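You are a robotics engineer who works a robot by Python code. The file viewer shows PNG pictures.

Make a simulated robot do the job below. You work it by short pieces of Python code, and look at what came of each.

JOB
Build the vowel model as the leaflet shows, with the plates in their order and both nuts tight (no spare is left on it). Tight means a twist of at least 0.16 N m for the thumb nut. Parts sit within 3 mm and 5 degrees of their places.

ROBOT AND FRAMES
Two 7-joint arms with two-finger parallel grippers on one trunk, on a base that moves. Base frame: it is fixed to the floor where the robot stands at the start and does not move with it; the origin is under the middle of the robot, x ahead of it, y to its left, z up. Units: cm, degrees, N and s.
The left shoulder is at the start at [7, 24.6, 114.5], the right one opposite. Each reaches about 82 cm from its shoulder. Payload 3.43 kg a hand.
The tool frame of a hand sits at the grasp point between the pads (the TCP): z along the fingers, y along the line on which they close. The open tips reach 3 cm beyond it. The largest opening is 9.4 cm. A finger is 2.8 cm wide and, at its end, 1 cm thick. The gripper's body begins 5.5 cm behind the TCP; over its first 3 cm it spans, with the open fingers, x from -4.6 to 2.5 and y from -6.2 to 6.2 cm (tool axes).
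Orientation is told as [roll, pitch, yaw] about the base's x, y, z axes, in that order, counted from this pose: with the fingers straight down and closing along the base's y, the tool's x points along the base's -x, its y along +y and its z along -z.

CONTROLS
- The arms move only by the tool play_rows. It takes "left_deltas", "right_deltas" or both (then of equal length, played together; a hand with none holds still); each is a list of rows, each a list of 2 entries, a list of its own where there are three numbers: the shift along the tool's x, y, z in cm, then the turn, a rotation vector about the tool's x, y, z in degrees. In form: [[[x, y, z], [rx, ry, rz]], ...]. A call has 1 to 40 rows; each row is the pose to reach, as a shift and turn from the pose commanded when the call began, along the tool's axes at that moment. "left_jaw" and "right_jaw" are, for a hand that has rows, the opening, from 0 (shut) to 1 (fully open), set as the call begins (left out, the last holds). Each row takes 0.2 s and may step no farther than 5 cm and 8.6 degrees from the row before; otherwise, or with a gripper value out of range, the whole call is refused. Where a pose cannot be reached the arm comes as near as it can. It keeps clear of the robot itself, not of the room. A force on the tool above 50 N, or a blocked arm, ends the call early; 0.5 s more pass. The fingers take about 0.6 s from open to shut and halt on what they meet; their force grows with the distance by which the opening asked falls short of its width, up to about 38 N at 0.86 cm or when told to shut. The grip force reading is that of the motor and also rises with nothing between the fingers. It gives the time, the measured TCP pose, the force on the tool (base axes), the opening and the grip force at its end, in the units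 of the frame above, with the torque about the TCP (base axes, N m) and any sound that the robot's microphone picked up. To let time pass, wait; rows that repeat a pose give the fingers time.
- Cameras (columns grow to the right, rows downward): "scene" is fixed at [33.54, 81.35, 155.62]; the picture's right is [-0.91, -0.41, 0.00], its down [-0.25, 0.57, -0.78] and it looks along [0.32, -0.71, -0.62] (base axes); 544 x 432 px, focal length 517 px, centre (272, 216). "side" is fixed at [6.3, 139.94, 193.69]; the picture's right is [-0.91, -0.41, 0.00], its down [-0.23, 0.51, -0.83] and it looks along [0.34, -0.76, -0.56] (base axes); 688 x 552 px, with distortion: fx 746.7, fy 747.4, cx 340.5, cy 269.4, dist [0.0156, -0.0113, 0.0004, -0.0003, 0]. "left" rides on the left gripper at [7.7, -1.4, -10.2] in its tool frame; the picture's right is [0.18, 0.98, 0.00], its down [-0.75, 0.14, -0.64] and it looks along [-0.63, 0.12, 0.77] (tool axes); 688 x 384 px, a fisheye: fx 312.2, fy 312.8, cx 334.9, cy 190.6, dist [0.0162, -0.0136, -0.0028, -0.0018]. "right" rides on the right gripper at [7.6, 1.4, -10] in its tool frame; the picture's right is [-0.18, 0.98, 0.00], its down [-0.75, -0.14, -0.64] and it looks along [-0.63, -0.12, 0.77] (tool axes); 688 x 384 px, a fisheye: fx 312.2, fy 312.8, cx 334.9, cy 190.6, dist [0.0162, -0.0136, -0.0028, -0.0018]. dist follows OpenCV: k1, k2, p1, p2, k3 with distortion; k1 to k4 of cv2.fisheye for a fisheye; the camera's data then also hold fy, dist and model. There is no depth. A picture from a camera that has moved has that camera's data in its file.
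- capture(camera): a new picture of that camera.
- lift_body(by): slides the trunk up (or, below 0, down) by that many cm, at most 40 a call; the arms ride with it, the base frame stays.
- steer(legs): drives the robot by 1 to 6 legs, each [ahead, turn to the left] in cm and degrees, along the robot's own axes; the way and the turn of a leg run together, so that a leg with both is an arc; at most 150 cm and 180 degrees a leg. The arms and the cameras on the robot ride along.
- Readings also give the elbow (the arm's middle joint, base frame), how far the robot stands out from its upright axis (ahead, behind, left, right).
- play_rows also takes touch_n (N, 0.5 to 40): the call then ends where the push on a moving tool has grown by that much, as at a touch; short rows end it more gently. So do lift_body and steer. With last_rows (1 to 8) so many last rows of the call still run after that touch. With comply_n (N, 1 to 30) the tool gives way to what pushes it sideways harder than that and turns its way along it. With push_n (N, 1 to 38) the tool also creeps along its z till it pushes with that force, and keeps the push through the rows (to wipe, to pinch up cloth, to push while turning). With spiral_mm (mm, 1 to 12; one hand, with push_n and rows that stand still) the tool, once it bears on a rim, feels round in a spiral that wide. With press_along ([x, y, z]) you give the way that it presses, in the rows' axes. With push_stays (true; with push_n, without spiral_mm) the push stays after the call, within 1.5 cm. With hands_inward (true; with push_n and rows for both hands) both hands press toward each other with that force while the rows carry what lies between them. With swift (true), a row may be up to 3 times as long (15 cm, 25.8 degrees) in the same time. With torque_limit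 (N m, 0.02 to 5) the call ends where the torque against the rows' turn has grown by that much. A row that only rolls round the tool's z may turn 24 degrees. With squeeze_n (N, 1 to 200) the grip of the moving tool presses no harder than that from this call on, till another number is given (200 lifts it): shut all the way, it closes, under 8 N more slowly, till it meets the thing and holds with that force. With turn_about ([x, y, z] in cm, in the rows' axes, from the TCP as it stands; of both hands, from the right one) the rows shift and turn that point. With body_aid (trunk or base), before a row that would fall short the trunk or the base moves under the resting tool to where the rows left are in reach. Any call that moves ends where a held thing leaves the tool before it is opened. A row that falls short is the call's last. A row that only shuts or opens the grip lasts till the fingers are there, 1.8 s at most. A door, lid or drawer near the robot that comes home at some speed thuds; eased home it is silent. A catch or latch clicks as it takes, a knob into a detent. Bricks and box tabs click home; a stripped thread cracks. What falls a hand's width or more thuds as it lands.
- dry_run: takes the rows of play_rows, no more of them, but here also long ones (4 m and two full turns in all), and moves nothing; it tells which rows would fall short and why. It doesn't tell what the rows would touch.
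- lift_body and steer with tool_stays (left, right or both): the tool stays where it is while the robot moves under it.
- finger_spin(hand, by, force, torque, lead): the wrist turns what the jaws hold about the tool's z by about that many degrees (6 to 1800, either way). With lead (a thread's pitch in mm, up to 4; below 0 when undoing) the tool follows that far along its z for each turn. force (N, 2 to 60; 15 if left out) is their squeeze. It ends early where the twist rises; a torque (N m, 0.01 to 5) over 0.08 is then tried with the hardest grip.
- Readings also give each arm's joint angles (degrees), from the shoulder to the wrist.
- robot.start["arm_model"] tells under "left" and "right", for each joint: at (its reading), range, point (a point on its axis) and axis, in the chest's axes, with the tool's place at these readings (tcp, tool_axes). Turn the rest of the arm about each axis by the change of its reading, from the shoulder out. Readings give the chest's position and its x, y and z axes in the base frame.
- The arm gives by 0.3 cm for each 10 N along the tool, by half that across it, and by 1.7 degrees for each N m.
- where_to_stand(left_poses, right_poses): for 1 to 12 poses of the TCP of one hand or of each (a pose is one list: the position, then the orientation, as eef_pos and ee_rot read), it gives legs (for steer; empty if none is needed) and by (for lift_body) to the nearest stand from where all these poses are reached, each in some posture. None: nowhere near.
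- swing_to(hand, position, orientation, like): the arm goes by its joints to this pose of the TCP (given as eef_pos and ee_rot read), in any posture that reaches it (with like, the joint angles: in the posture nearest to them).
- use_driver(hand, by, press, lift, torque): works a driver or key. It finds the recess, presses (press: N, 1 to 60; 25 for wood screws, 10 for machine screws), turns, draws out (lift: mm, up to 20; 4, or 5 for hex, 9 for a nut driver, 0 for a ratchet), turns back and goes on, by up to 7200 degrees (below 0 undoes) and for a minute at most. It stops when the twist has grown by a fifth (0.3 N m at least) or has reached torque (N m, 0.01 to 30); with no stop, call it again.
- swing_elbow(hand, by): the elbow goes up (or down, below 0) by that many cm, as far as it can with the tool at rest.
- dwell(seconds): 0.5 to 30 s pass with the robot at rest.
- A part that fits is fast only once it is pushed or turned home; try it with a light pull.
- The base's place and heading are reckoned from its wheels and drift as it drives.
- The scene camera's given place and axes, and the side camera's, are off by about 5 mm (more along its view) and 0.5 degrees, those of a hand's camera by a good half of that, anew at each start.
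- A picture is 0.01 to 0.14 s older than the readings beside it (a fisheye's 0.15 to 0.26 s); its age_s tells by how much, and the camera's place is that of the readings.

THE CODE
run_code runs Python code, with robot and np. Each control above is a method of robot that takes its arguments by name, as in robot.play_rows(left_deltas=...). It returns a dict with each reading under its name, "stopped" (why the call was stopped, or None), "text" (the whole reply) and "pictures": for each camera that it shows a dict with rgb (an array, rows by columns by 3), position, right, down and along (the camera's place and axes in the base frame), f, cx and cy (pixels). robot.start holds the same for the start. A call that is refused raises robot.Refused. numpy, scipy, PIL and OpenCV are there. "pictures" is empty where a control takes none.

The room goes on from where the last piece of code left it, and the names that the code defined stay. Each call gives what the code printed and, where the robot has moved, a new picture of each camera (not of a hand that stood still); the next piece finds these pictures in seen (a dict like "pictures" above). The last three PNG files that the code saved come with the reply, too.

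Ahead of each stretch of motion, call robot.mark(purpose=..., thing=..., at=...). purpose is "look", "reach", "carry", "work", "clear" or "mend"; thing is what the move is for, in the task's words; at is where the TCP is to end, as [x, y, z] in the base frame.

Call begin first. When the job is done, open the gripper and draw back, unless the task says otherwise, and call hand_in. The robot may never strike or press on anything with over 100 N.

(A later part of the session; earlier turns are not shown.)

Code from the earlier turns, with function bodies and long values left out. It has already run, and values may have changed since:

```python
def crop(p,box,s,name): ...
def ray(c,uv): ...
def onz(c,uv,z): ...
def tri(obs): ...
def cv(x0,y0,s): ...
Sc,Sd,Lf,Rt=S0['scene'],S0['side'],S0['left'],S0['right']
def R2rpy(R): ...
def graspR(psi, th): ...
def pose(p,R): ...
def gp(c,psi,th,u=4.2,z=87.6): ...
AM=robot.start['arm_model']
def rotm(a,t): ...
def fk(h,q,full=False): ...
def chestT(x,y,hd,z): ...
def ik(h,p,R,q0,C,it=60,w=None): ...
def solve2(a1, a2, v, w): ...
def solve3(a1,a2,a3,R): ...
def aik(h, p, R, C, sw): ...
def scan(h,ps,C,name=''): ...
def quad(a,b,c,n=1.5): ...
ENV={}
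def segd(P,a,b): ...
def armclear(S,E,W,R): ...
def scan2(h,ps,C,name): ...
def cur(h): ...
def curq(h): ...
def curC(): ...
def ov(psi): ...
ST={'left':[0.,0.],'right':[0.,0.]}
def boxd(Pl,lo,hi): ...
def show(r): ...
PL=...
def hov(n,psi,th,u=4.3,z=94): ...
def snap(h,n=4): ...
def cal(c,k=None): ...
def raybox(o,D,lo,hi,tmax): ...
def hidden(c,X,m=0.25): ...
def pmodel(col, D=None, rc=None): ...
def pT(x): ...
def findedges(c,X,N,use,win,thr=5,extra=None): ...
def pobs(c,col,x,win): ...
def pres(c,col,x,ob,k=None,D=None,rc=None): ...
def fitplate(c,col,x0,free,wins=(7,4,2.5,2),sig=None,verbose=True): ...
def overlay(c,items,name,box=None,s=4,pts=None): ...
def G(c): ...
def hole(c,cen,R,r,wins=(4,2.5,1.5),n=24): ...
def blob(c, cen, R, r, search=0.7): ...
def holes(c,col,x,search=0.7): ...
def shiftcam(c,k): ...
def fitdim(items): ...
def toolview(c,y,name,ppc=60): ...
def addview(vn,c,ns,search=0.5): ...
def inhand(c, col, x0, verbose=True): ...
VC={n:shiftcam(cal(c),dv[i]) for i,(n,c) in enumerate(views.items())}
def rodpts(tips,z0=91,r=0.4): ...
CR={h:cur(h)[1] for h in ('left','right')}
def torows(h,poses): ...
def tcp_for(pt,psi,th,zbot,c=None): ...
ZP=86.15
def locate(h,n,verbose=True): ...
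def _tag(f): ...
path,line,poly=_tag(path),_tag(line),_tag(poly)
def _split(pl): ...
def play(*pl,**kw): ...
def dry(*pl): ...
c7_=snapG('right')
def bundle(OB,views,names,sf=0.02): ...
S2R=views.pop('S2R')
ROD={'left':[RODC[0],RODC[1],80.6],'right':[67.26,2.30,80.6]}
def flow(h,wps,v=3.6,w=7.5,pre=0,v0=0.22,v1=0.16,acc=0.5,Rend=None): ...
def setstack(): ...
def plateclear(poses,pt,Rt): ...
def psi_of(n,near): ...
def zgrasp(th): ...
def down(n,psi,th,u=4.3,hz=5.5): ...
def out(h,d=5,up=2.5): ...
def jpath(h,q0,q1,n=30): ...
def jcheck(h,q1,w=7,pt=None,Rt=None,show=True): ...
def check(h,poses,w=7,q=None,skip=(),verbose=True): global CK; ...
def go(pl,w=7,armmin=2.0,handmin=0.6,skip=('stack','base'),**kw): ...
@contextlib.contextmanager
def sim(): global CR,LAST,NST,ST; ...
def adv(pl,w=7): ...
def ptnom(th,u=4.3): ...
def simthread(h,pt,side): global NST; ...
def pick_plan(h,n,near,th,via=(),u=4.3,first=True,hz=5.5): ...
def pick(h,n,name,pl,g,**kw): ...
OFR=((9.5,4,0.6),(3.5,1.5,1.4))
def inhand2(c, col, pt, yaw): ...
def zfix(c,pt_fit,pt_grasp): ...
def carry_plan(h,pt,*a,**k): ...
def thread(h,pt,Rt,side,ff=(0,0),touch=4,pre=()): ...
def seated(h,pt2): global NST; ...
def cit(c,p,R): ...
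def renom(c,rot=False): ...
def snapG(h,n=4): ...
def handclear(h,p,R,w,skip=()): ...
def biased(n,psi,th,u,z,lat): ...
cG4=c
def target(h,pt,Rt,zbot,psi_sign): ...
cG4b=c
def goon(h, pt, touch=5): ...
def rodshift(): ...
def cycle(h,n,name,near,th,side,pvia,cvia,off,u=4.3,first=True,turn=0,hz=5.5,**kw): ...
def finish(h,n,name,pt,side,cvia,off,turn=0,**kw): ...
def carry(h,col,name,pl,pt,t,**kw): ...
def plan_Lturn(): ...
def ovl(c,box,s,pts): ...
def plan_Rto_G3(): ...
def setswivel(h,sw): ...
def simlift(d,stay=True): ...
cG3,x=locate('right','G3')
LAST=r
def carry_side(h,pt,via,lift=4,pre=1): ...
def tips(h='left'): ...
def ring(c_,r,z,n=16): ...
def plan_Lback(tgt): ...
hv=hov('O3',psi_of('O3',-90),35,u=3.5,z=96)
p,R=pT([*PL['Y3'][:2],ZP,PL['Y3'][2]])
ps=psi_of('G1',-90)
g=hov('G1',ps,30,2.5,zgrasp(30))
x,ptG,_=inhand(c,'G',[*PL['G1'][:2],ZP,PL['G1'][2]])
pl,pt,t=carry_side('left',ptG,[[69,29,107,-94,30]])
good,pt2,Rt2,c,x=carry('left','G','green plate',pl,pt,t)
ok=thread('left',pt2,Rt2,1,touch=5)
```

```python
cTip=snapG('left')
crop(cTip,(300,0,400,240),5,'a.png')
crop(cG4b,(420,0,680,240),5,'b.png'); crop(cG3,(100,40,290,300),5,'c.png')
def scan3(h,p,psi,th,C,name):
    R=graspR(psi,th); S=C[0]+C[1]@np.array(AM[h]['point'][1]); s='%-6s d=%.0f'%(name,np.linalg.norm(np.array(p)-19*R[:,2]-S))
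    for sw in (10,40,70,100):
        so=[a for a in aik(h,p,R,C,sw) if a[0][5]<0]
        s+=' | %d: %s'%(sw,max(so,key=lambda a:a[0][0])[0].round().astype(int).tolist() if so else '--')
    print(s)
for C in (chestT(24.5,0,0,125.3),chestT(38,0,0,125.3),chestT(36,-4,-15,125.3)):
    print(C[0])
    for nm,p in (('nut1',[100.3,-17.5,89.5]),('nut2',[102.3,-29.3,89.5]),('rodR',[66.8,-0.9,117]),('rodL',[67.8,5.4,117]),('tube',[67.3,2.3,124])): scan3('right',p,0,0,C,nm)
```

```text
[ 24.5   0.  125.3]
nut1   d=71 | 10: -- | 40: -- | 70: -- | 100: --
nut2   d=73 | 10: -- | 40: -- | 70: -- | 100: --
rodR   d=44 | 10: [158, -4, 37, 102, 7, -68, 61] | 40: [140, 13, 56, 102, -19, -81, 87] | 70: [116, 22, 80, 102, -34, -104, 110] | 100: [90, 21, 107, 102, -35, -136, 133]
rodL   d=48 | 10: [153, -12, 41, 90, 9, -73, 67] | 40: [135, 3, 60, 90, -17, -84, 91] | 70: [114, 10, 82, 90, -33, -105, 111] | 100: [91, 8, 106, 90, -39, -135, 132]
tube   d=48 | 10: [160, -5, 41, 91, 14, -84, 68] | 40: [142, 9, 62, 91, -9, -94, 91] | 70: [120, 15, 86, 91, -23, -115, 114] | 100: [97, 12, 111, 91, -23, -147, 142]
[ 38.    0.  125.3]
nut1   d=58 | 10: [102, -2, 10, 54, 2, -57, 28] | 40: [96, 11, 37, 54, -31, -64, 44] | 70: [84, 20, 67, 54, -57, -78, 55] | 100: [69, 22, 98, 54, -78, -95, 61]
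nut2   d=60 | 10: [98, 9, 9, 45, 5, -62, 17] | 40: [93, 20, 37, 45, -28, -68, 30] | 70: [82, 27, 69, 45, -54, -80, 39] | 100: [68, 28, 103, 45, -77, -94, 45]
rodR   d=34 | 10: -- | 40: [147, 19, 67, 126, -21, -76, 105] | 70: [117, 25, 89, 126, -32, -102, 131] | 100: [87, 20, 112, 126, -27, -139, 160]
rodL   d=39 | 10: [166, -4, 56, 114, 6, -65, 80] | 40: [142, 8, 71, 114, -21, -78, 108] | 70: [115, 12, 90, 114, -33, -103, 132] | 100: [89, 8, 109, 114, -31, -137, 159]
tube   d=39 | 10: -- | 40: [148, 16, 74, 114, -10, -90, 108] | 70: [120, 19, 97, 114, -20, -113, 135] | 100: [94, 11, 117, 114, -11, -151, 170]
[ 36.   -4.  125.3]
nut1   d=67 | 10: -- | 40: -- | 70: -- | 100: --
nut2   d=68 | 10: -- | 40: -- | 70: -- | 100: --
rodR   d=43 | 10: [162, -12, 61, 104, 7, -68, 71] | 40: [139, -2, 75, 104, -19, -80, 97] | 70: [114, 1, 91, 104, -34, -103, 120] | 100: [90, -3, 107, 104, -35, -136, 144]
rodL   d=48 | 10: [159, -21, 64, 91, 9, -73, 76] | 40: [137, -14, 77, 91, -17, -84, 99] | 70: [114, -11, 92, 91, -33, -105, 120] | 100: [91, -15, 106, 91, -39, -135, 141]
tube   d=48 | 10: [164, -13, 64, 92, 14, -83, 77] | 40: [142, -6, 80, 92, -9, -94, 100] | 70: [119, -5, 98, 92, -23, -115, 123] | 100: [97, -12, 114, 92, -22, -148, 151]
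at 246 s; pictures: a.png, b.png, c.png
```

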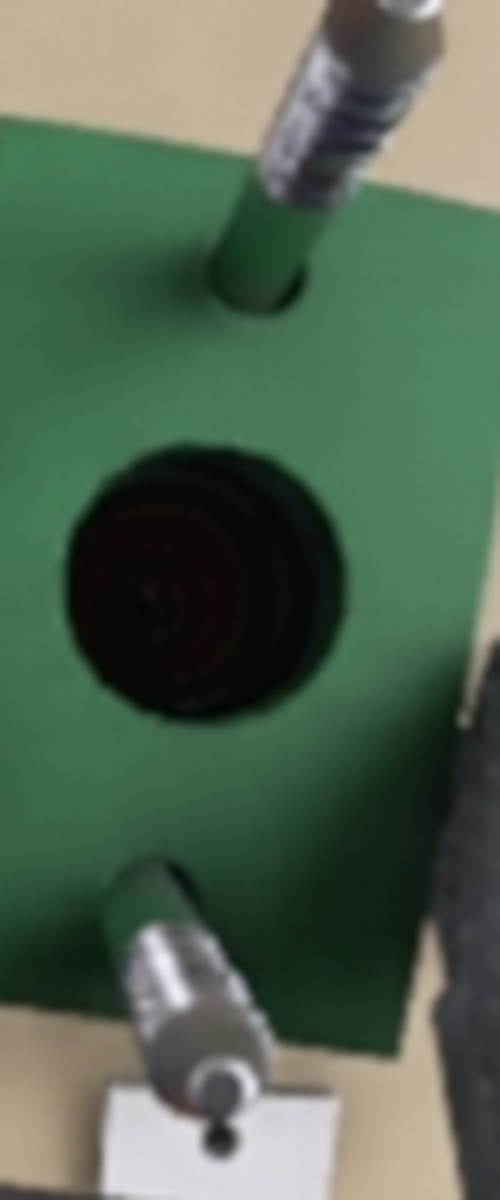

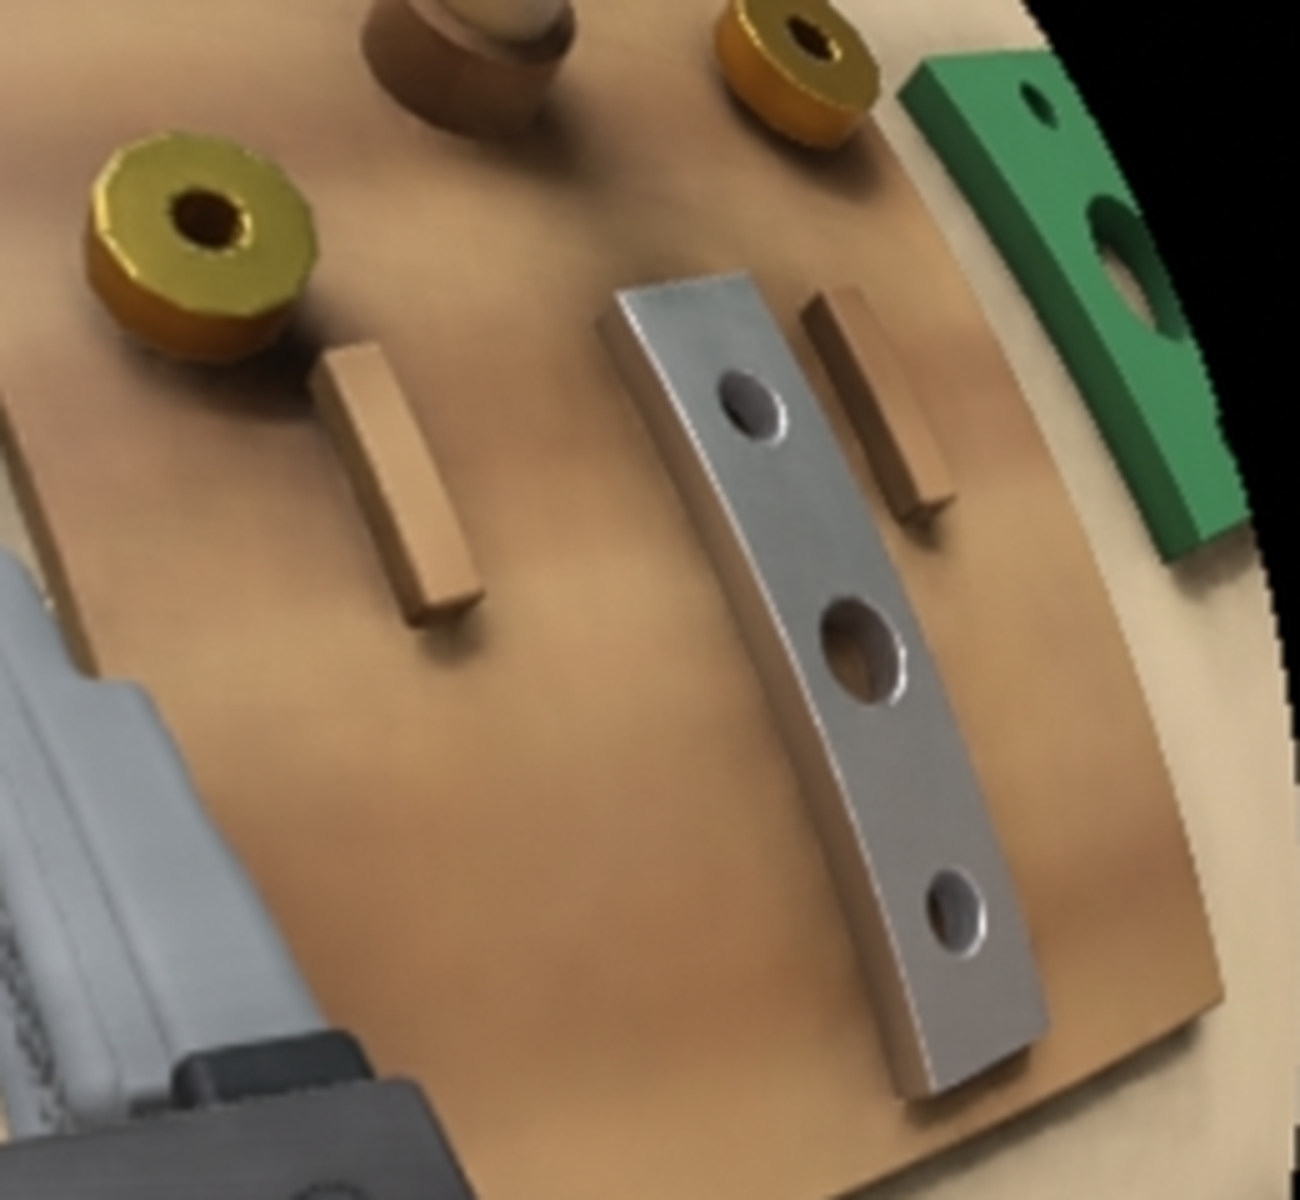

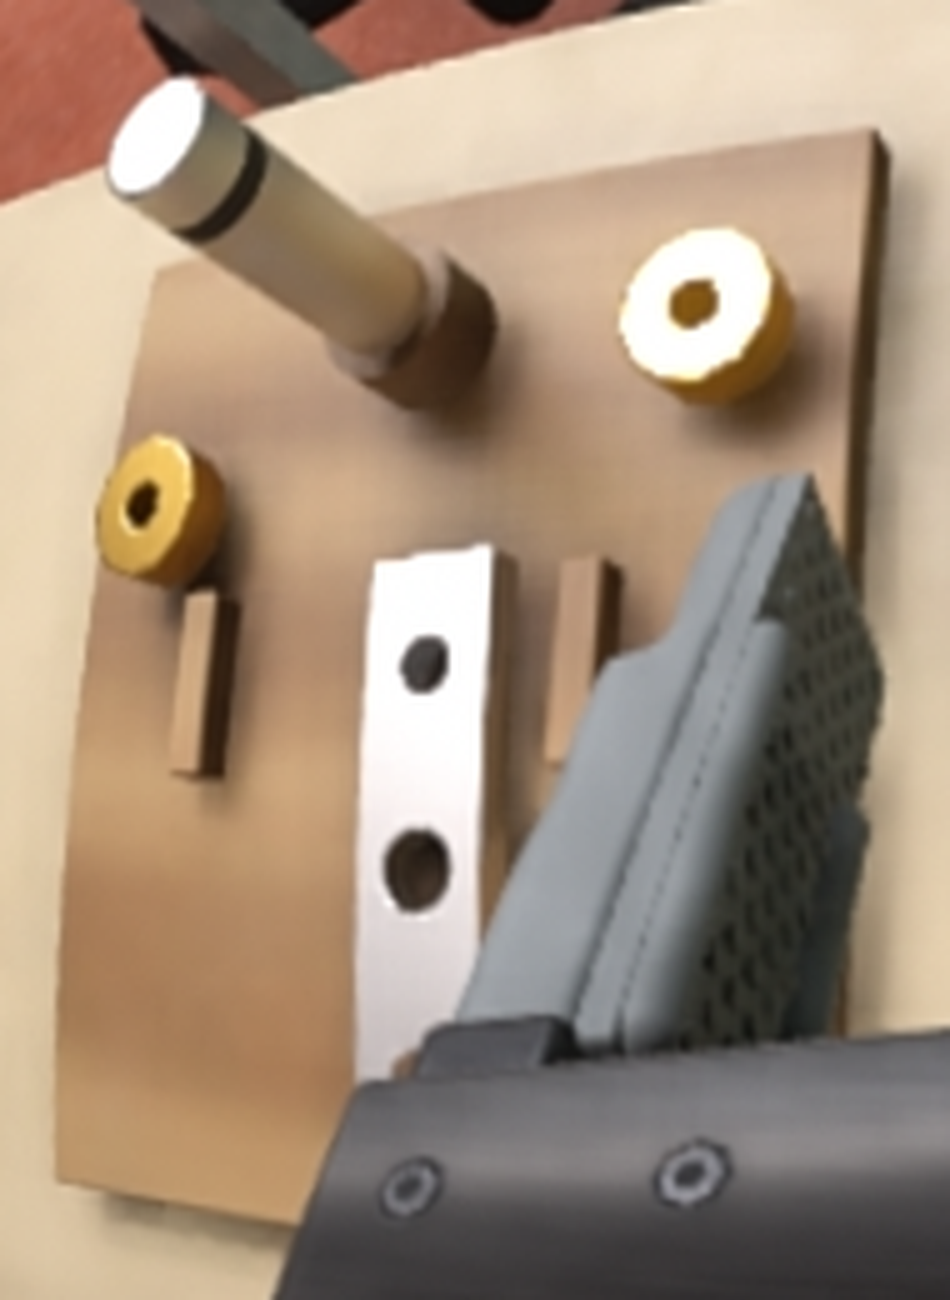

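```python
p,_=cur('left'); s=ST['left']; o=ov(s[0])
pl=flow('left',[[*(p+o*0.5+[0,0,3]),*s],[*np.r_[(p+o*0.5)[:2],115.5],*s],[67.5,8,118,-100,22],[65,19,118,-105,-5],[62,27,116.5,-110,-28]],pre=1)
robot.mark(purpose='clear',thing='green plate',at=[62,27,116.5])
r=go(pl,left_jaw=0.76,handmin=0.9)
c,x=locate('right','R3'); c,x=locate('right','O3')
with sim():
    print('O3'); adv(pick_plan('right','O3',-90,35,first=False,u=3.5)[0])
    pl,pt,t=carry_plan('right',ptnom(35,3.5),1,via=[[70,-28,102,-95,35]],off=((9.5,5,0.6),(3.5,1.5,1.4))); adv(pl,5.5); dry(pl) if False else None
```

```text
plan left 16 rows; ikerr 0.000 q [ 132   83   60  121  -19 -108  -36] margin J2 16 maxstep 12 E [ 37.  53. 128.] arm {'rods': 3.1} hand {'rods': 1.1, 'stack': 0.6}
L t=249.4 [61.84, 26.87, 116.4] err [-0.16 -0.13 -0.1 ] [-0.15 -0.41  0.03] F [0.3, 0.2, 0.4] T [0.01, 0.0, -0.03] w 7.11 0.0 q [133, 84, 59, 122, -19, -108, -37] E [37, 53, 128] cz 125.17
R3 map [ 69.38 -34.77  86.15  87.56] edges only [ 69.38 -34.76  86.15  87.61]
O3 map [ 61.44 -34.76  86.15  86.01] edges [ 61.4  -34.78  86.15  86.19] holes [ 61.4  -34.77  86.15  86.26] S 6.43
O3
 plan right 6 rows; ikerr 0.000 q [138  69  -8 103 -12 -46  74] margin J1 12 maxstep 6 E [ 40. -52. 131.] arm {'rtable': 5.6} hand {'rtable': 2.3}
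   plate clearance {'rods': 1.1}
 plan right 19 rows; ikerr 0.000 q [159  17  33 119  17 -37 126] margin J1 9 maxstep 8 E [ 44. -32. 151.] arm {'rtable': 5.6} hand {'rtable': 2.3, 'rods': 3.0}
at 249 s; pictures: scene, left, side
```

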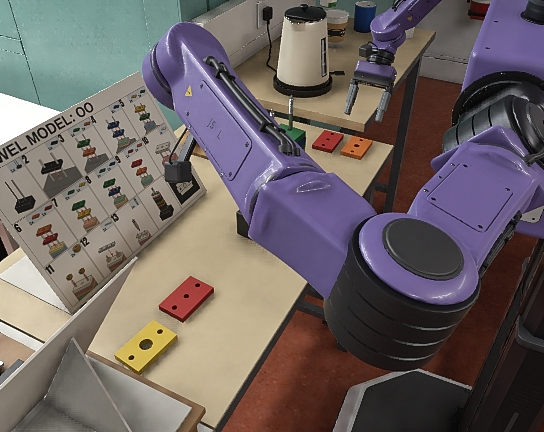

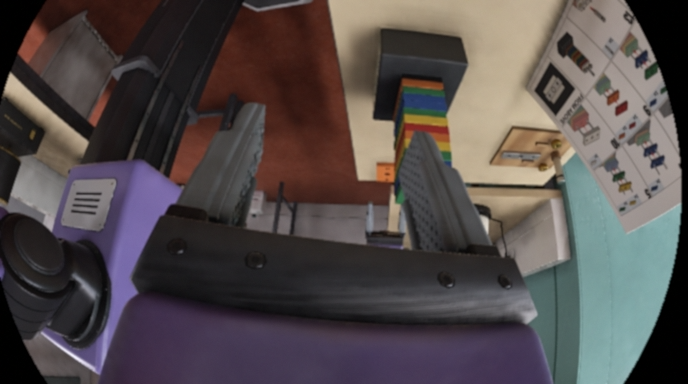

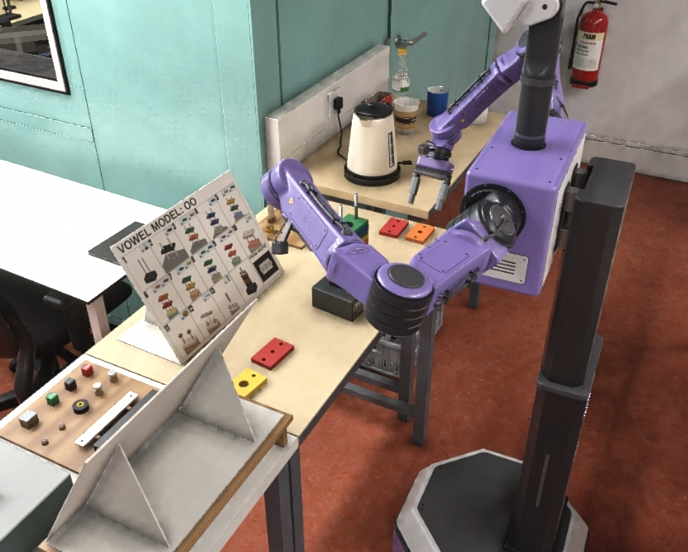

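```python
cycle('right','O3','orange plate',-90,35,1,[],[[70,-28,102,-95,35]],OFR,u=3.5,first=False)
```

```text
plan right 6 rows; ikerr 0.000 q [138  69  -8 103 -12 -46  74] margin J1 12 maxstep 6 E [ 40. -52. 131.] arm {'rtable': 5.6} hand {'rtable': 2.3}
R t=251.2 [61.18, -38.43, 88.39] err [ 0.01 -0.16 -0.02] [ 0.1  -0.01  0.07] F [0.3, -0.2, 0.6] T [0.05, 0.03, -0.02] w 7.18 0.1 q [137, 68, -8, 103, -10, -46, 72] E [41, -52, 131] cz 125.17
plate O [ 61.49 -34.79  86.32  86.18   0.2    0.7 ] bias 0.05 holes [-1, 0, 1] n 50 cost 1.3 in tool [1.79 0.08 3.82]
   plate clearance {'rods': 1.1}
 plan right 19 rows; ikerr 0.000 q [160  17  32 119  19 -37 124] margin J1 7 maxstep 8 E [ 43. -31. 151.] arm {'rtable': 5.7} hand {'rtable': 2.4, 'rods': 3.0}
R t=255.7 [66.84, -1.21, 118.36] err [0.07 0.1  0.15] [-0.  -0.   0.2] F [0.6, -0.3, -0.7] T [-0.03, 0.04, 0.02] w 5.51 37.4 q [160, 16, 32, 119, 19, -37, 124] E [44, -31, 151] cz 125.34
held O [ 67.4    2.47 116.32  80.67   0.53   0.57] holes,inliers (3, np.int64(59)) in tool [ 1.8  -0.05  3.86]
   used [ 1.81 -0.05  3.85] gap [0.04 0.06 0.16]
 plan right 15 rows; ikerr 0.000 q [148  16  31 122  14 -22 113] margin J1 11 maxstep 1 E [ 49. -31. 148.] arm {'rods': 4.6} hand {'rods': 2.4, 'stack': 0.1}
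R t=259.9 [66.75, -1.37, 110.21] err [ 0.01 -0.03  0.44] [ 0.2  -0.03  0.16] F [0.1, -0.7, 0.5] T [0.02, 0.05, 0.0] w 5.51 37.8 q [148, 16, 31, 122, 16, -23, 113] E [48, -31, 148] cz 125.33
   ! ["stopped in row 15 (right hand): the force on the tool changed by as much as was asked; the commanded pose now lies on the row's line, as far along as the tool got"]
   plate bottom 106.91 (expected 106.80), centre [67.28  2.29]
stack 14 [67.28  2.3  80.7 ]
at 260 s; pictures: scene, right, side
```

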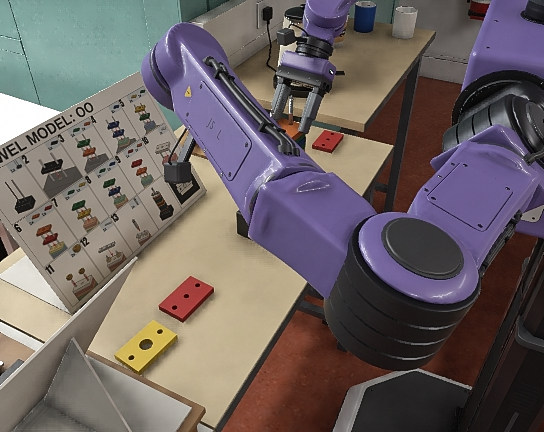

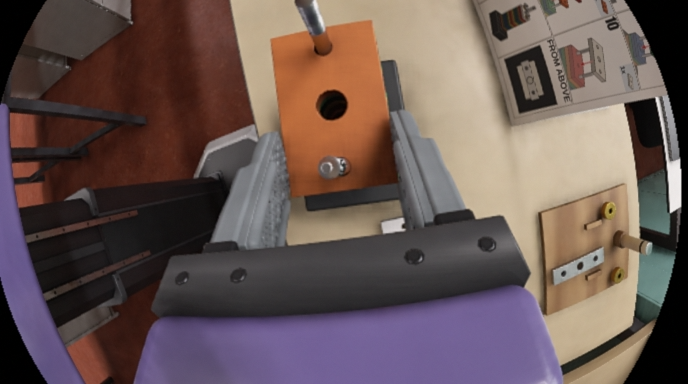

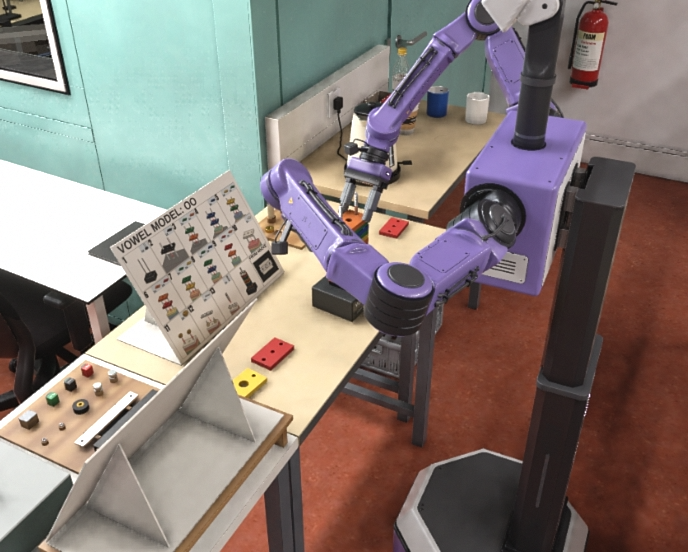

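```python
cycle('right','R3','red plate',-90,35,1,[[70,-28,104,-95,35]],[[71,-28,103,-95,35]],OFR,u=3.5)
```

```text
plan right 19 rows; ikerr 0.000 q [116  58  12  87   3 -53  72] margin J1 12 maxstep 8 E [ 47. -49. 130.] arm {'rtable': 5.6, 'rods': 4.9} hand {'rtable': 2.3, 'rods': 2.8, 'stack': 0.7}
R t=264.5 [69.16, -38.45, 88.5] err [-0.07 -0.2   0.09] [0.   0.08 0.05] F [0.3, 0.0, 1.2] T [0.01, -0.02, 0.01] w 7.16 0.2 q [116, 57, 11, 87, 5, -53, 71] E [47, -49, 130] cz 125.14
plate R [ 69.36 -34.79  86.2   87.83   0.45   0.61] bias 0.03 holes [-1, 0, 1] n 50 cost 0.6 in tool [1.64 0.06 3.93]
   plate clearance {'rods': 1.1}
 plan right 18 rows; ikerr 0.000 q [161  15  31 119  22 -37 122] margin J1 6 maxstep 7 E [ 43. -31. 151.] arm {'rtable': 5.7} hand {'rtable': 2.4, 'rods': 3.0}
R t=268.8 [66.67, -1.1, 118.38] err [-0.11  0.17  0.01] [-0.21 -0.05 -0.16] F [0.6, -0.1, -0.3] T [-0.02, 0.02, 0.02] w 5.49 37.9 q [161, 15, 31, 119, 22, -37, 122] E [43, -31, 151] cz 125.33
held R [ 67.17   2.47 116.17  80.17   0.25   0.89] holes,inliers (3, np.int64(52)) in tool [ 1.72 -0.06  3.92]
   used [ 1.71 -0.06  3.94] gap [-0.08 -0.07  0.07]
 plan right 13 rows; ikerr 0.000 q [150  15  31 121  19 -25 112] margin J1 10 maxstep 1 E [ 48. -31. 149.] arm {'rods': 5.4} hand {'rods': 2.7, 'stack': 0.2}
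R t=272.6 [66.79, -1.35, 111.54] err [ 0.02 -0.03  0.44] [0.22 0.13 0.07] F [0.4, -0.2, 0.7] T [0.0, -0.01, 0.01] w 5.51 38.1 q [150, 16, 31, 121, 17, -26, 114] E [48, -31, 148] cz 125.31
   ! ["stopped in row 13 (right hand): the force on the tool changed by as much as was asked; the commanded pose now lies on the row's line, as far along as the tool got"]
   plate bottom 108.10 (expected 108.00), centre [67.29  2.28]
stack 15 [67.28  2.29 80.7 ]
at 273 s; pictures: scene, right, side
```

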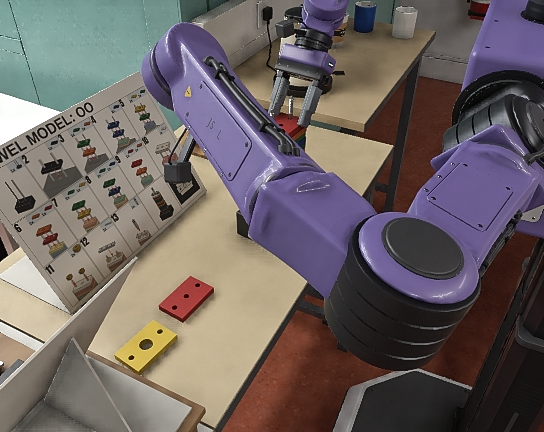

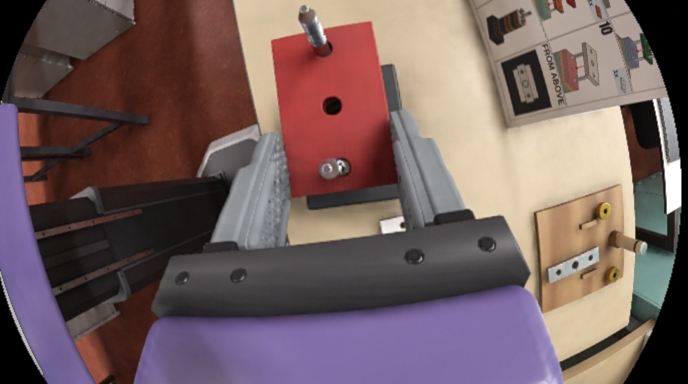

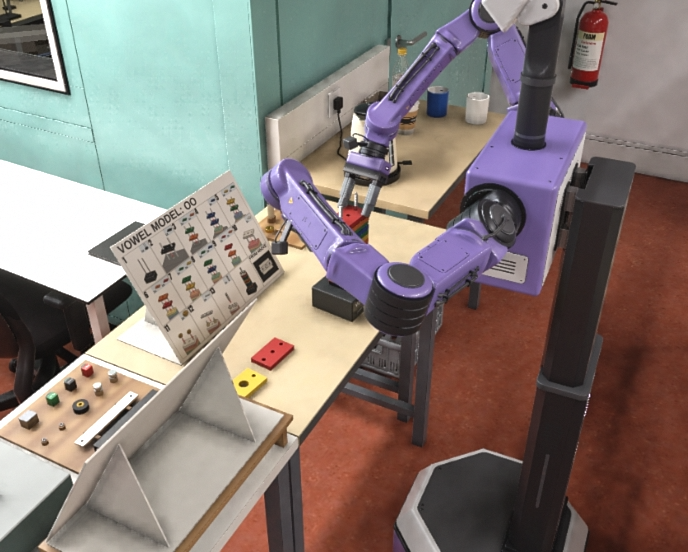

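```python
cycle('right','W','white plate',-90,38,1,[[69,-15,107,-96,38]],[[71,-16,103,-95,38]],OFR,u=3.5)
```

```text
plan right 15 rows; ikerr 0.000 q [109  40  25 104   2 -23  78] margin J1 12 maxstep 7 E [ 54. -42. 130.] arm {'rods': 5.7} hand {'rods': 3.4, 'stack': 0.7}
R t=276.4 [69.58, -16.65, 88.38] err [ 0.04 -0.18  0.  ] [ 0.19 -0.09 -0.12] F [0.3, -0.9, -0.6] T [-0.02, 0.0, -0.02] w 7.16 0.1 q [109, 40, 25, 104, 4, -23, 76] E [54, -42, 130] cz 125.31
plate W [ 69.84 -13.11  86.22  85.33   0.6    0.83] bias 0.05 holes [-1, 0, 1] n 50 cost 1.3 in tool [ 1.45 -0.    3.86]
   plate clearance {'rods': 1.1, 'base': 3.4, 'stack': 3.3}
 plan right 15 rows; ikerr 0.000 q [159  18  31 120  23 -35 118] margin J1 7 maxstep 7 E [ 44. -32. 151.] arm {} hand {'rods': 3.0}
R t=280.2 [66.77, -1.05, 118.24] err [-0.03  0.14 -0.01] [ 0.1  -0.02 -0.  ] F [0.3, -0.2, -0.5] T [-0.04, 0.05, 0.03] w 5.48 38.3 q [159, 18, 32, 120, 21, -34, 120] E [44, -32, 151] cz 125.31
held W [ 67.27   2.49 116.2   80.71  -0.09   0.92] holes,inliers (3, np.int64(54)) in tool [ 1.54 -0.06  3.84]
   used [ 1.52 -0.06  3.87] gap [-0.02  0.    0.07]
 plan right 11 rows; ikerr 0.000 q [150  19  31 122  18 -24 111] margin J1 12 maxstep 1 E [ 48. -32. 148.] arm {'rods': 6.2} hand {'rods': 2.7, 'stack': 0.0}
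R t=283.5 [66.81, -1.32, 112.46] err [ 0.04 -0.07  0.3 ] [ 0.18 -0.11  0.08] F [-0.2, -0.1, 0.0] T [0.1, -0.01, -0.01] w 5.48 37.8 q [150, 18, 31, 122, 18, -25, 111] E [47, -32, 148] cz 125.3
   ! ["stopped in row 11 (right hand): the force on the tool changed by as much as was asked; the commanded pose now lies on the row's line, as far along as the tool got"]
   plate bottom 109.16 (expected 109.20), centre [67.33  2.23]
stack 16 [67.3   2.27 80.7 ]
at 284 s; pictures: scene, right, side
```

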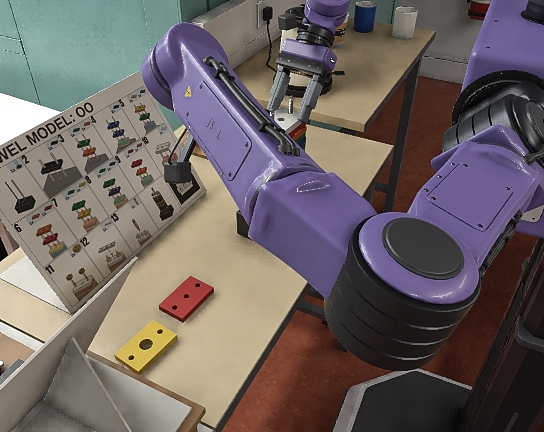

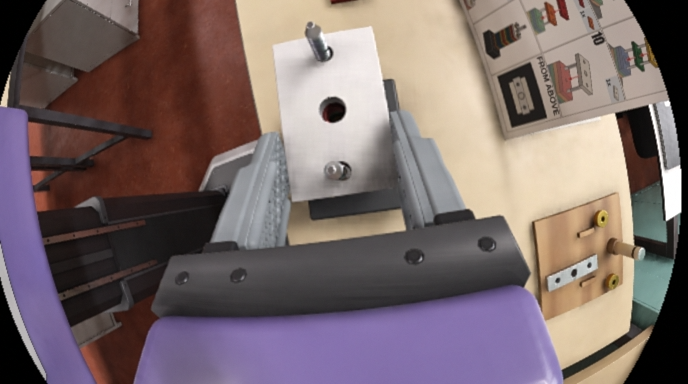

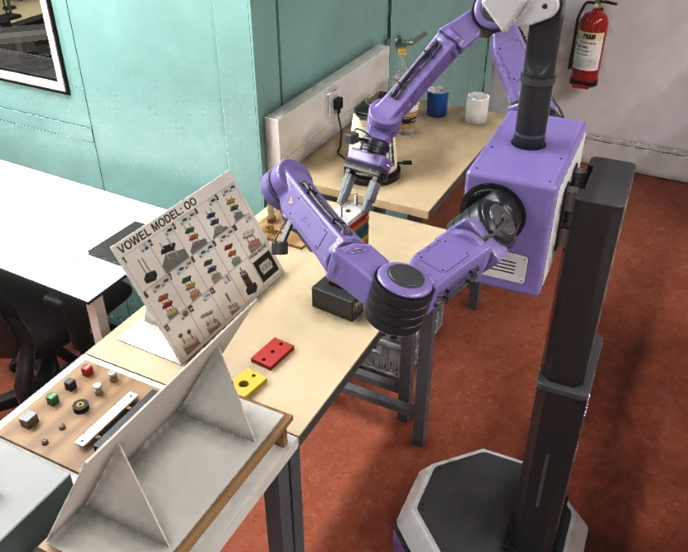

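```python
cW=snapG('right')
A=cv(420,0,5); B=cv(100,40,5); D=cv(100,0,3); E_=cv(480,0,5); F_=cv(400,0,4)
k4b,k3,k4,k2,k7=cal(cG4b),cal(cG3),cal(cG4),cal(S2R),cal(c7_)
obs={'nut1':[(k4b,A(209,217)),(k3,B(145,505)),(k4,D(1000,235)),(k7,F_(650,885))],
'nut2':[(k4b,A(814,38)),(k3,B(694,303)),(k4,D(1356,112))],
'barF':[(k4b,A(752,406)),(k3,B(424,663)),(k4,D(1293,322))],
'barC':[(k4b,A(863,650)),(k3,B(417,870)),(k4,D(1345,451))],
'barcornL':[(k4b,A(616,292)),(k3,B(374,561)),(k4,D(1221,263))],
'barcornR':[(k4b,A(748,272)),(k3,B(491,545)),(k4,D(1299,250))],
'tubetop':[(k3,B(158,137)),(k7,F_(818,992)),(k2,E_(768,200))],
'boardFR':[(k3,B(873,130)),(k2,E_(831,692))]}
PT={}
for k,o in obs.items(): PT[k],e=tri(o); print(k,PT[k].round(2),e)
zb=PT['barC'][2]; print('bar near',onz(k4b,[A(956,911),A(1048,1027),A(931,1090)],zb).round(2))
def cyl(c_,r,zs,n=24): return np.vstack([ring(c_,r,z,n) for z in zs])
n1=PT['nut1']; n2=PT['nut2']; tb=PT['tubetop']
pts=np.r_[cyl(n1,1.4,[n1[2],n1[2]-1.0]),cyl(n2,1.4,[n2[2],n2[2]-1.0]),cyl(tb,0.9,[tb[2],87.5]),cyl(tb,1.25,[87.5,86.0])]
overlay(cG4b,[],'a.png',box=(420,0,620,100),s=7,pts=pts); overlay(cG3,[],'b.png',box=(105,45,275,170),s=8,pts=pts); overlay(S2R,[],'c.png',box=(515,10,660,160),s=7,pts=pts)
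```

```text
nut1 [100.5  -17.5   87.27] [array([-0.8, -1.4]), array([0.2, 0.1]), array([1. , 0.8]), array([-0.1, -0.2])]
nut2 [101.82 -28.79  87.28] [array([-0.4, -1.3]), array([0.2, 0.3]), array([0.2, 0.9])]
barF [ 96.92 -23.8   86.7 ] [array([-0.1, -1.5]), array([0.1, 0.4]), array([-0.1,  0.9])]
barC [ 93.71 -23.72  86.69] [array([ 0.2, -0.9]), array([ 0.1, -0. ]), array([-0.3,  0.8])]
barcornL [ 98.76 -22.65  86.69] [array([-0.5, -1.7]), array([0.1, 0.5]), array([0.2, 0.9])]
barcornR [ 98.65 -25.01  86.69] [array([-0.4, -1.3]), array([0.1, 0.7]), array([0.1, 0.4])]
tubetop [102.94 -23.17  93.54] [array([ 0.4, -0.1]), array([0.2, 0.8]), array([-1.2, -1.4])]
boardFR [104.97 -31.34  86.28] [array([0.4, 0.5]), array([ 0.2, -0.5])]
bar near [[ 90.5  -23.59  86.69]
 [ 88.74 -24.62  86.69]
 [ 88.81 -22.31  86.69]]
at 284 s; pictures: a.png, b.png, c.png
```

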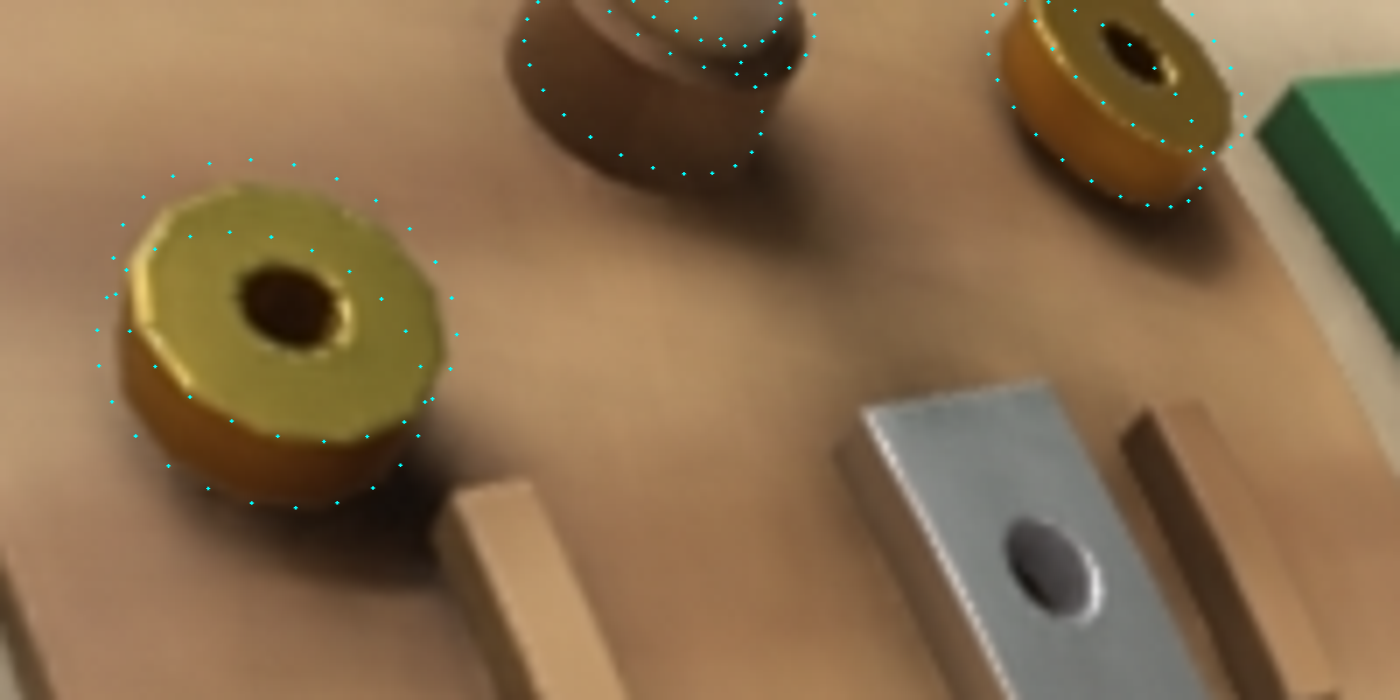

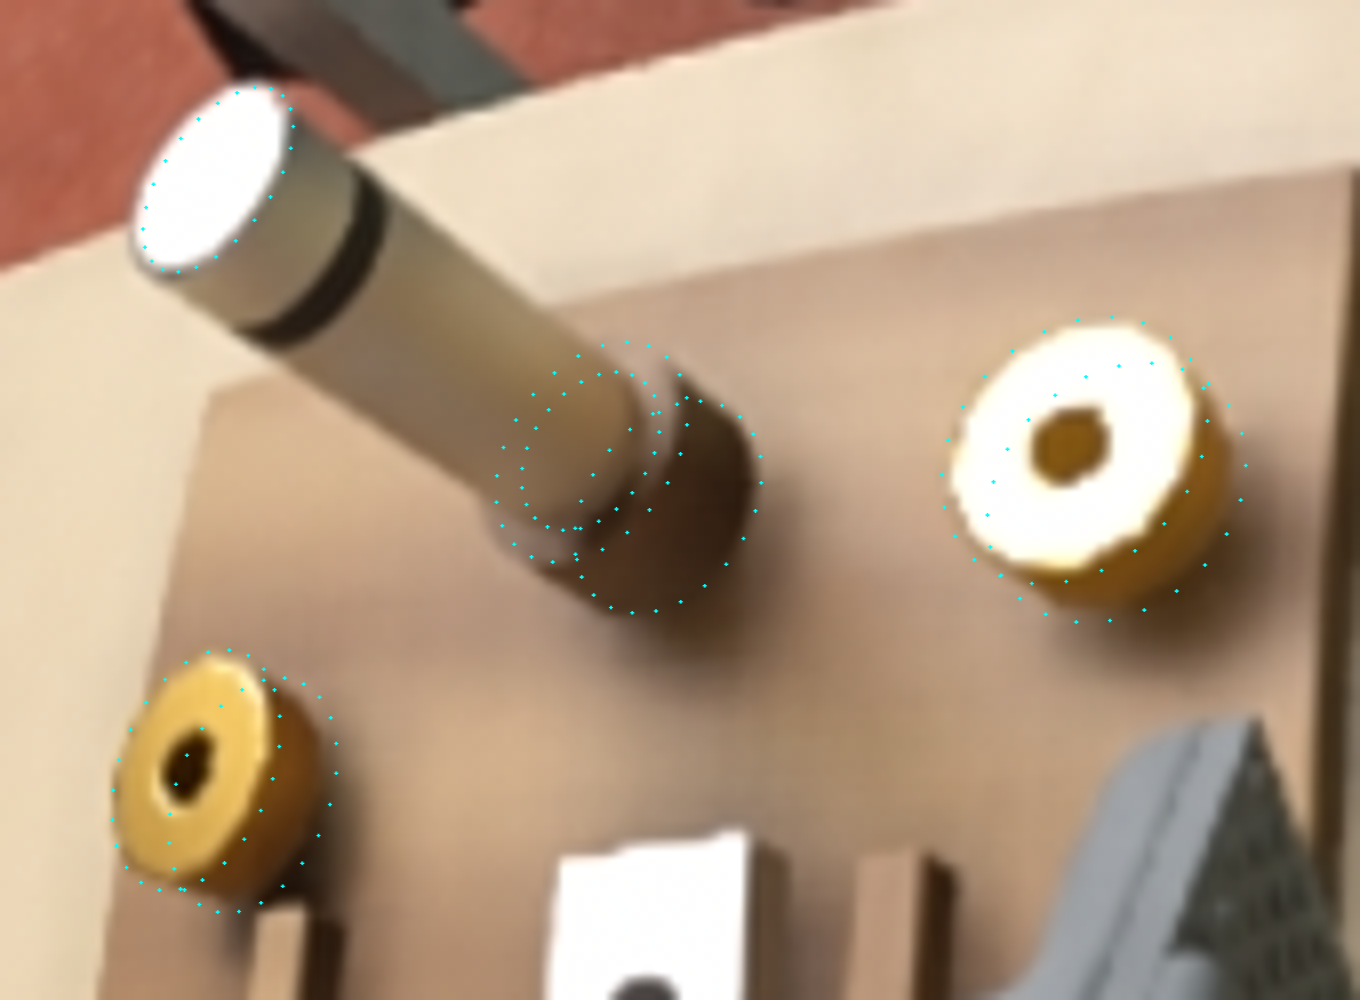

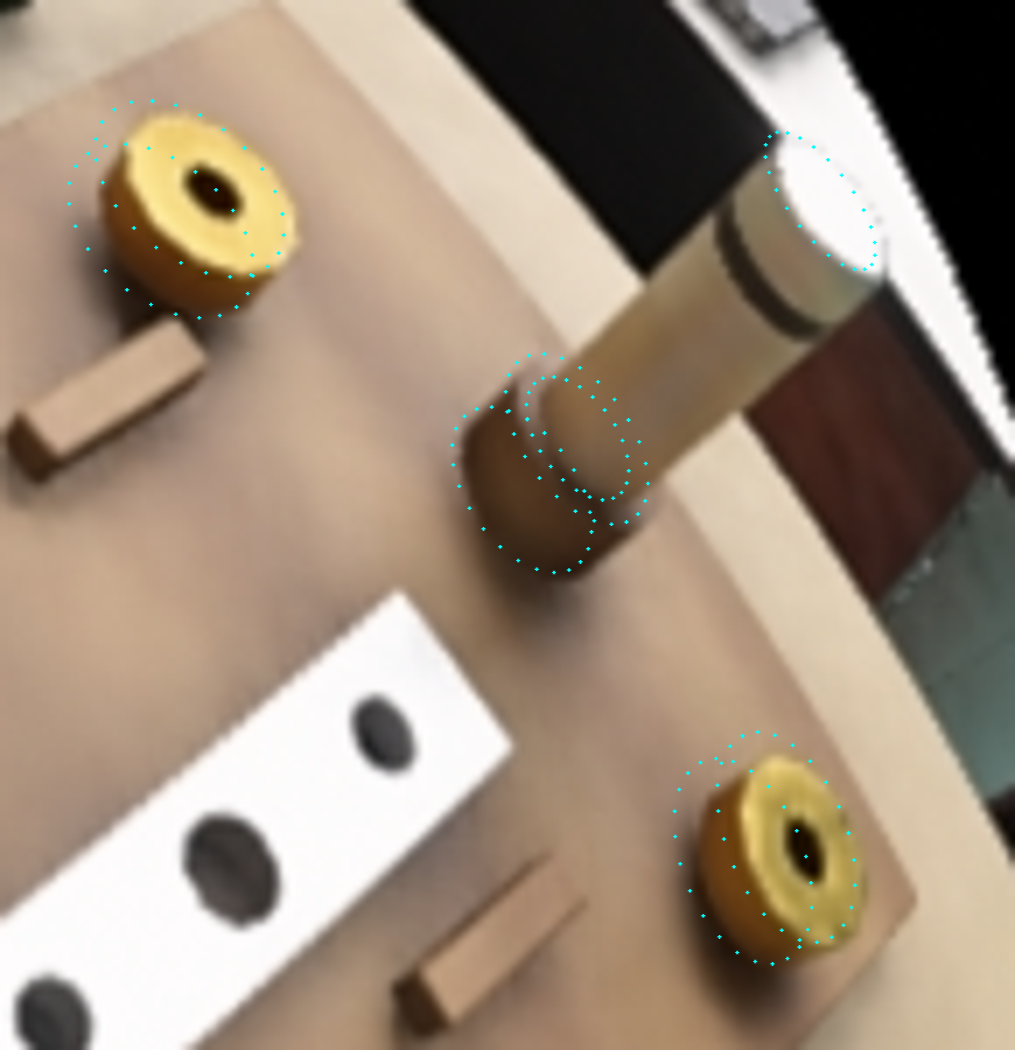

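```python
def xy_int(obs):
    A_=[];b=[]
    for c_,uv in obs:
        d=ray(c_,uv)[0]; n=np.array([-d[1],d[0]])/np.hypot(d[0],d[1]); A_.append(n); b.append(n@c_['position'][:2])
    return np.linalg.lstsq(np.array(A_),np.array(b),rcond=None)[0]
print('wall corner',xy_int([(VC['Sc'],[188,60]),(cal(cG3),[389,8])]))
crop(cG3,(330,0,520,120),5,'a.png'); crop(Sc,(150,0,260,130),6,'b.png')
ENV['tube']=cyl(PT['tubetop'],0.9,np.arange(87.5,93.7,0.5),12)
def plan_R2(): return flow('right',[out('right',3.5,4),[73,-14,114,-75,22],[86,-18,99.5,0,0]],pre=1)
with sim():
    adv(plan_R2(),4.2)
    for k in ('chest position','right_eef_pos','left_eef_pos'): LAST[k]=np.array(LAST[k])+[14,0,0]
    check('left',[cur('left')])
    adv(flow('right',[[100.5,-17.5,93,0,0],[100.5,-17.5,89.4,0,0]]),4.2); print(CK['hand'])
    for psi in (0,80):
      with sim():
        adv(flow('right',[[100.5,-17.5,95,0,0],[88,-13,110,psi*0.4,0],[74,-4,120,psi*0.9,0],[66.8,-0.9,119,psi,0]]),2.6); print(CK['mg'].round())
        adv(flow('right',[[66.8,-0.9,113.8,psi,0]]),2.6)
```

```text
wall corner [115.44485922 -42.06834823]
 plan right 21 rows; ikerr 0.000 q [113  12  31  67 -22 -68  45] margin J1 10 maxstep 9 E [ 59. -29. 134.] arm {'rods': 6.5} hand {'rods': 1.9, 'stack': 0.0}
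 plan left 1 rows; ikerr 0.000 q [ 133   84   59  122  -19 -107  -37] margin J4 22 maxstep 0 E [ 51.  53. 128.] arm {} hand {}
 plan right 7 rows; ikerr 0.000 q [ 98   8  30  55 -24 -61  41] margin J2 31 maxstep 4 E [ 74. -27. 127.] arm {'tube': 4.9} hand {'tube': 1.4}
{'stand': np.float64(63.4), 'leaflet': np.float64(9.9), 'rtable': np.float64(23.6), 'kettle': np.float64(29.6), 'rods': np.float64(26.9), 'base': np.float64(21.6), 'stack': np.float64(23.9), 'tube': np.float64(1.4)}
 plan right 19 rows; ikerr 0.000 q [169  10  55 125   1 -68  82] margin J1 1 maxstep 8 E [ 53. -27. 153.] arm {'tube': 5.7} hand {'rods': 2.5, 'tube': 2.2}
[  1.  32.  92.  19. 140.  90.  90.]
 plan right 5 rows; ikerr 0.000 q [165   5  53 128  -5 -57  80] margin J1 2 maxstep 3 E [ 55. -25. 153.] arm {} hand {'rods': 1.3, 'stack': 0.4}
 plan right 19 rows; ikerr 0.000 q [152  19  67 125 -15 -78  22] margin J1 18 maxstep 8 E [ 60. -32. 150.] arm {'tube': 5.7} hand {'rods': 2.5, 'tube': 2.2}
[ 18.  32.  80.  19. 137.  81. 128.]
 plan right 5 rows; ikerr 0.000 q [148  16  63 128 -25 -68  23] margin J4 16 maxstep 3 E [ 62. -30. 149.] arm {} hand {'rods': 1.3, 'stack': 0.4}
at 284 s; pictures: a.png, b.png
```

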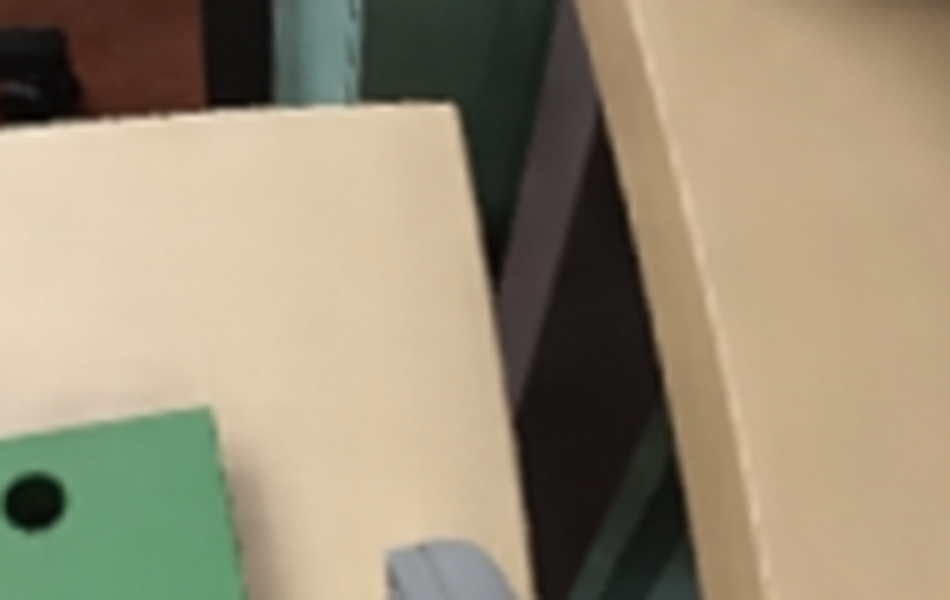

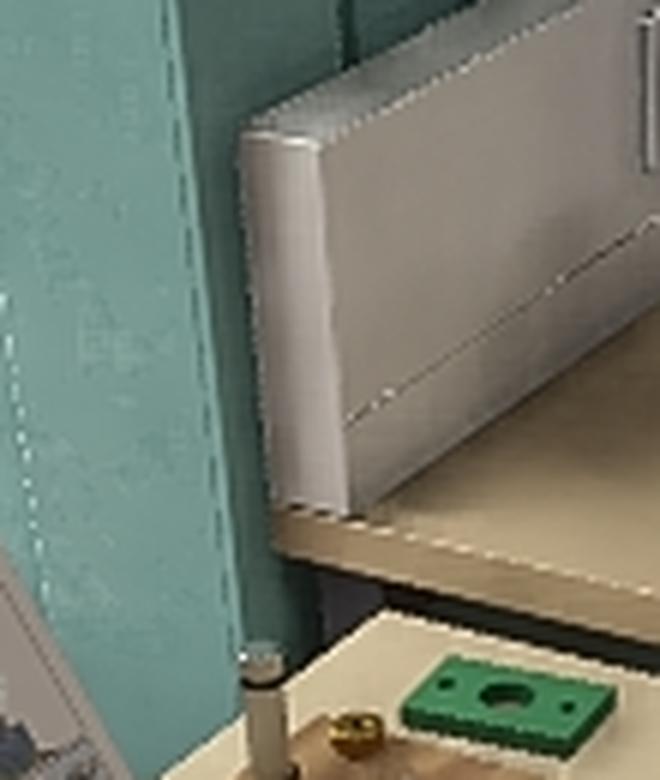

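```python
pl=plan_R2()
robot.mark(purpose='clear',thing='white plate',at=[86,-18,99.5])
r=go(pl,right_jaw=0.76)
cPre=snapG('right'); cLpre=snapG('left')
robot.mark(purpose='reach',thing='thumb nut',at=[100,-18,99.5])
r=robot.steer(legs=[[14,0]]); LAST=r; show(r); print(r['robot x, y, heading'],r['chest axes'])
for h in ('left','right'): CR[h]=cur(h)[1]
```

```text
plan right 21 rows; ikerr 0.000 q [113  12  31  67 -22 -68  45] margin J1 10 maxstep 9 E [ 59. -29. 134.] arm {'rods': 6.5} hand {'rods': 3.3, 'stack': 0.6}
R t=288.5 [85.92, -17.97, 99.41] err [-0.08  0.03 -0.09] [0.1 0.  0.2] F [-0.3, -0.7, 0.4] T [-0.03, 0.01, 0.02] w 7.16 0.1 q [114, 12, 31, 67, -21, -68, 45] E [59, -30, 134] cz 125.27
t 290.6 stopped: None | chest [38.54, 0.06, 125.15] []
  left [75.96, 27.02, 116.4] [0.4, -27.9, -110.2] F [-1.0, 0.4, 0.0] T [0.0, -0.03, 0.02] w 7.11 0.1 q [133, 84, 59, 122, -19, -108, -37] E [51.0, 53.0, 128.0]
  right [100.02, -17.98, 99.54] [0.1, -0.1, 0.1] F [-0.1, -0.1, -0.5] T [0.02, -0.03, -0.02] w 7.16 0.0 q [114, 12, 31, 67, -21, -68, 45] E [73.0, -29.0, 134.0]
[38.44, -0.39, -0.0] [[1.0, -0.0034, 0.0009], [0.0034, 1.0, -0.0001], [-0.0009, 0.0001, 1.0]]
at 291 s; pictures: scene, right, left, side
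```

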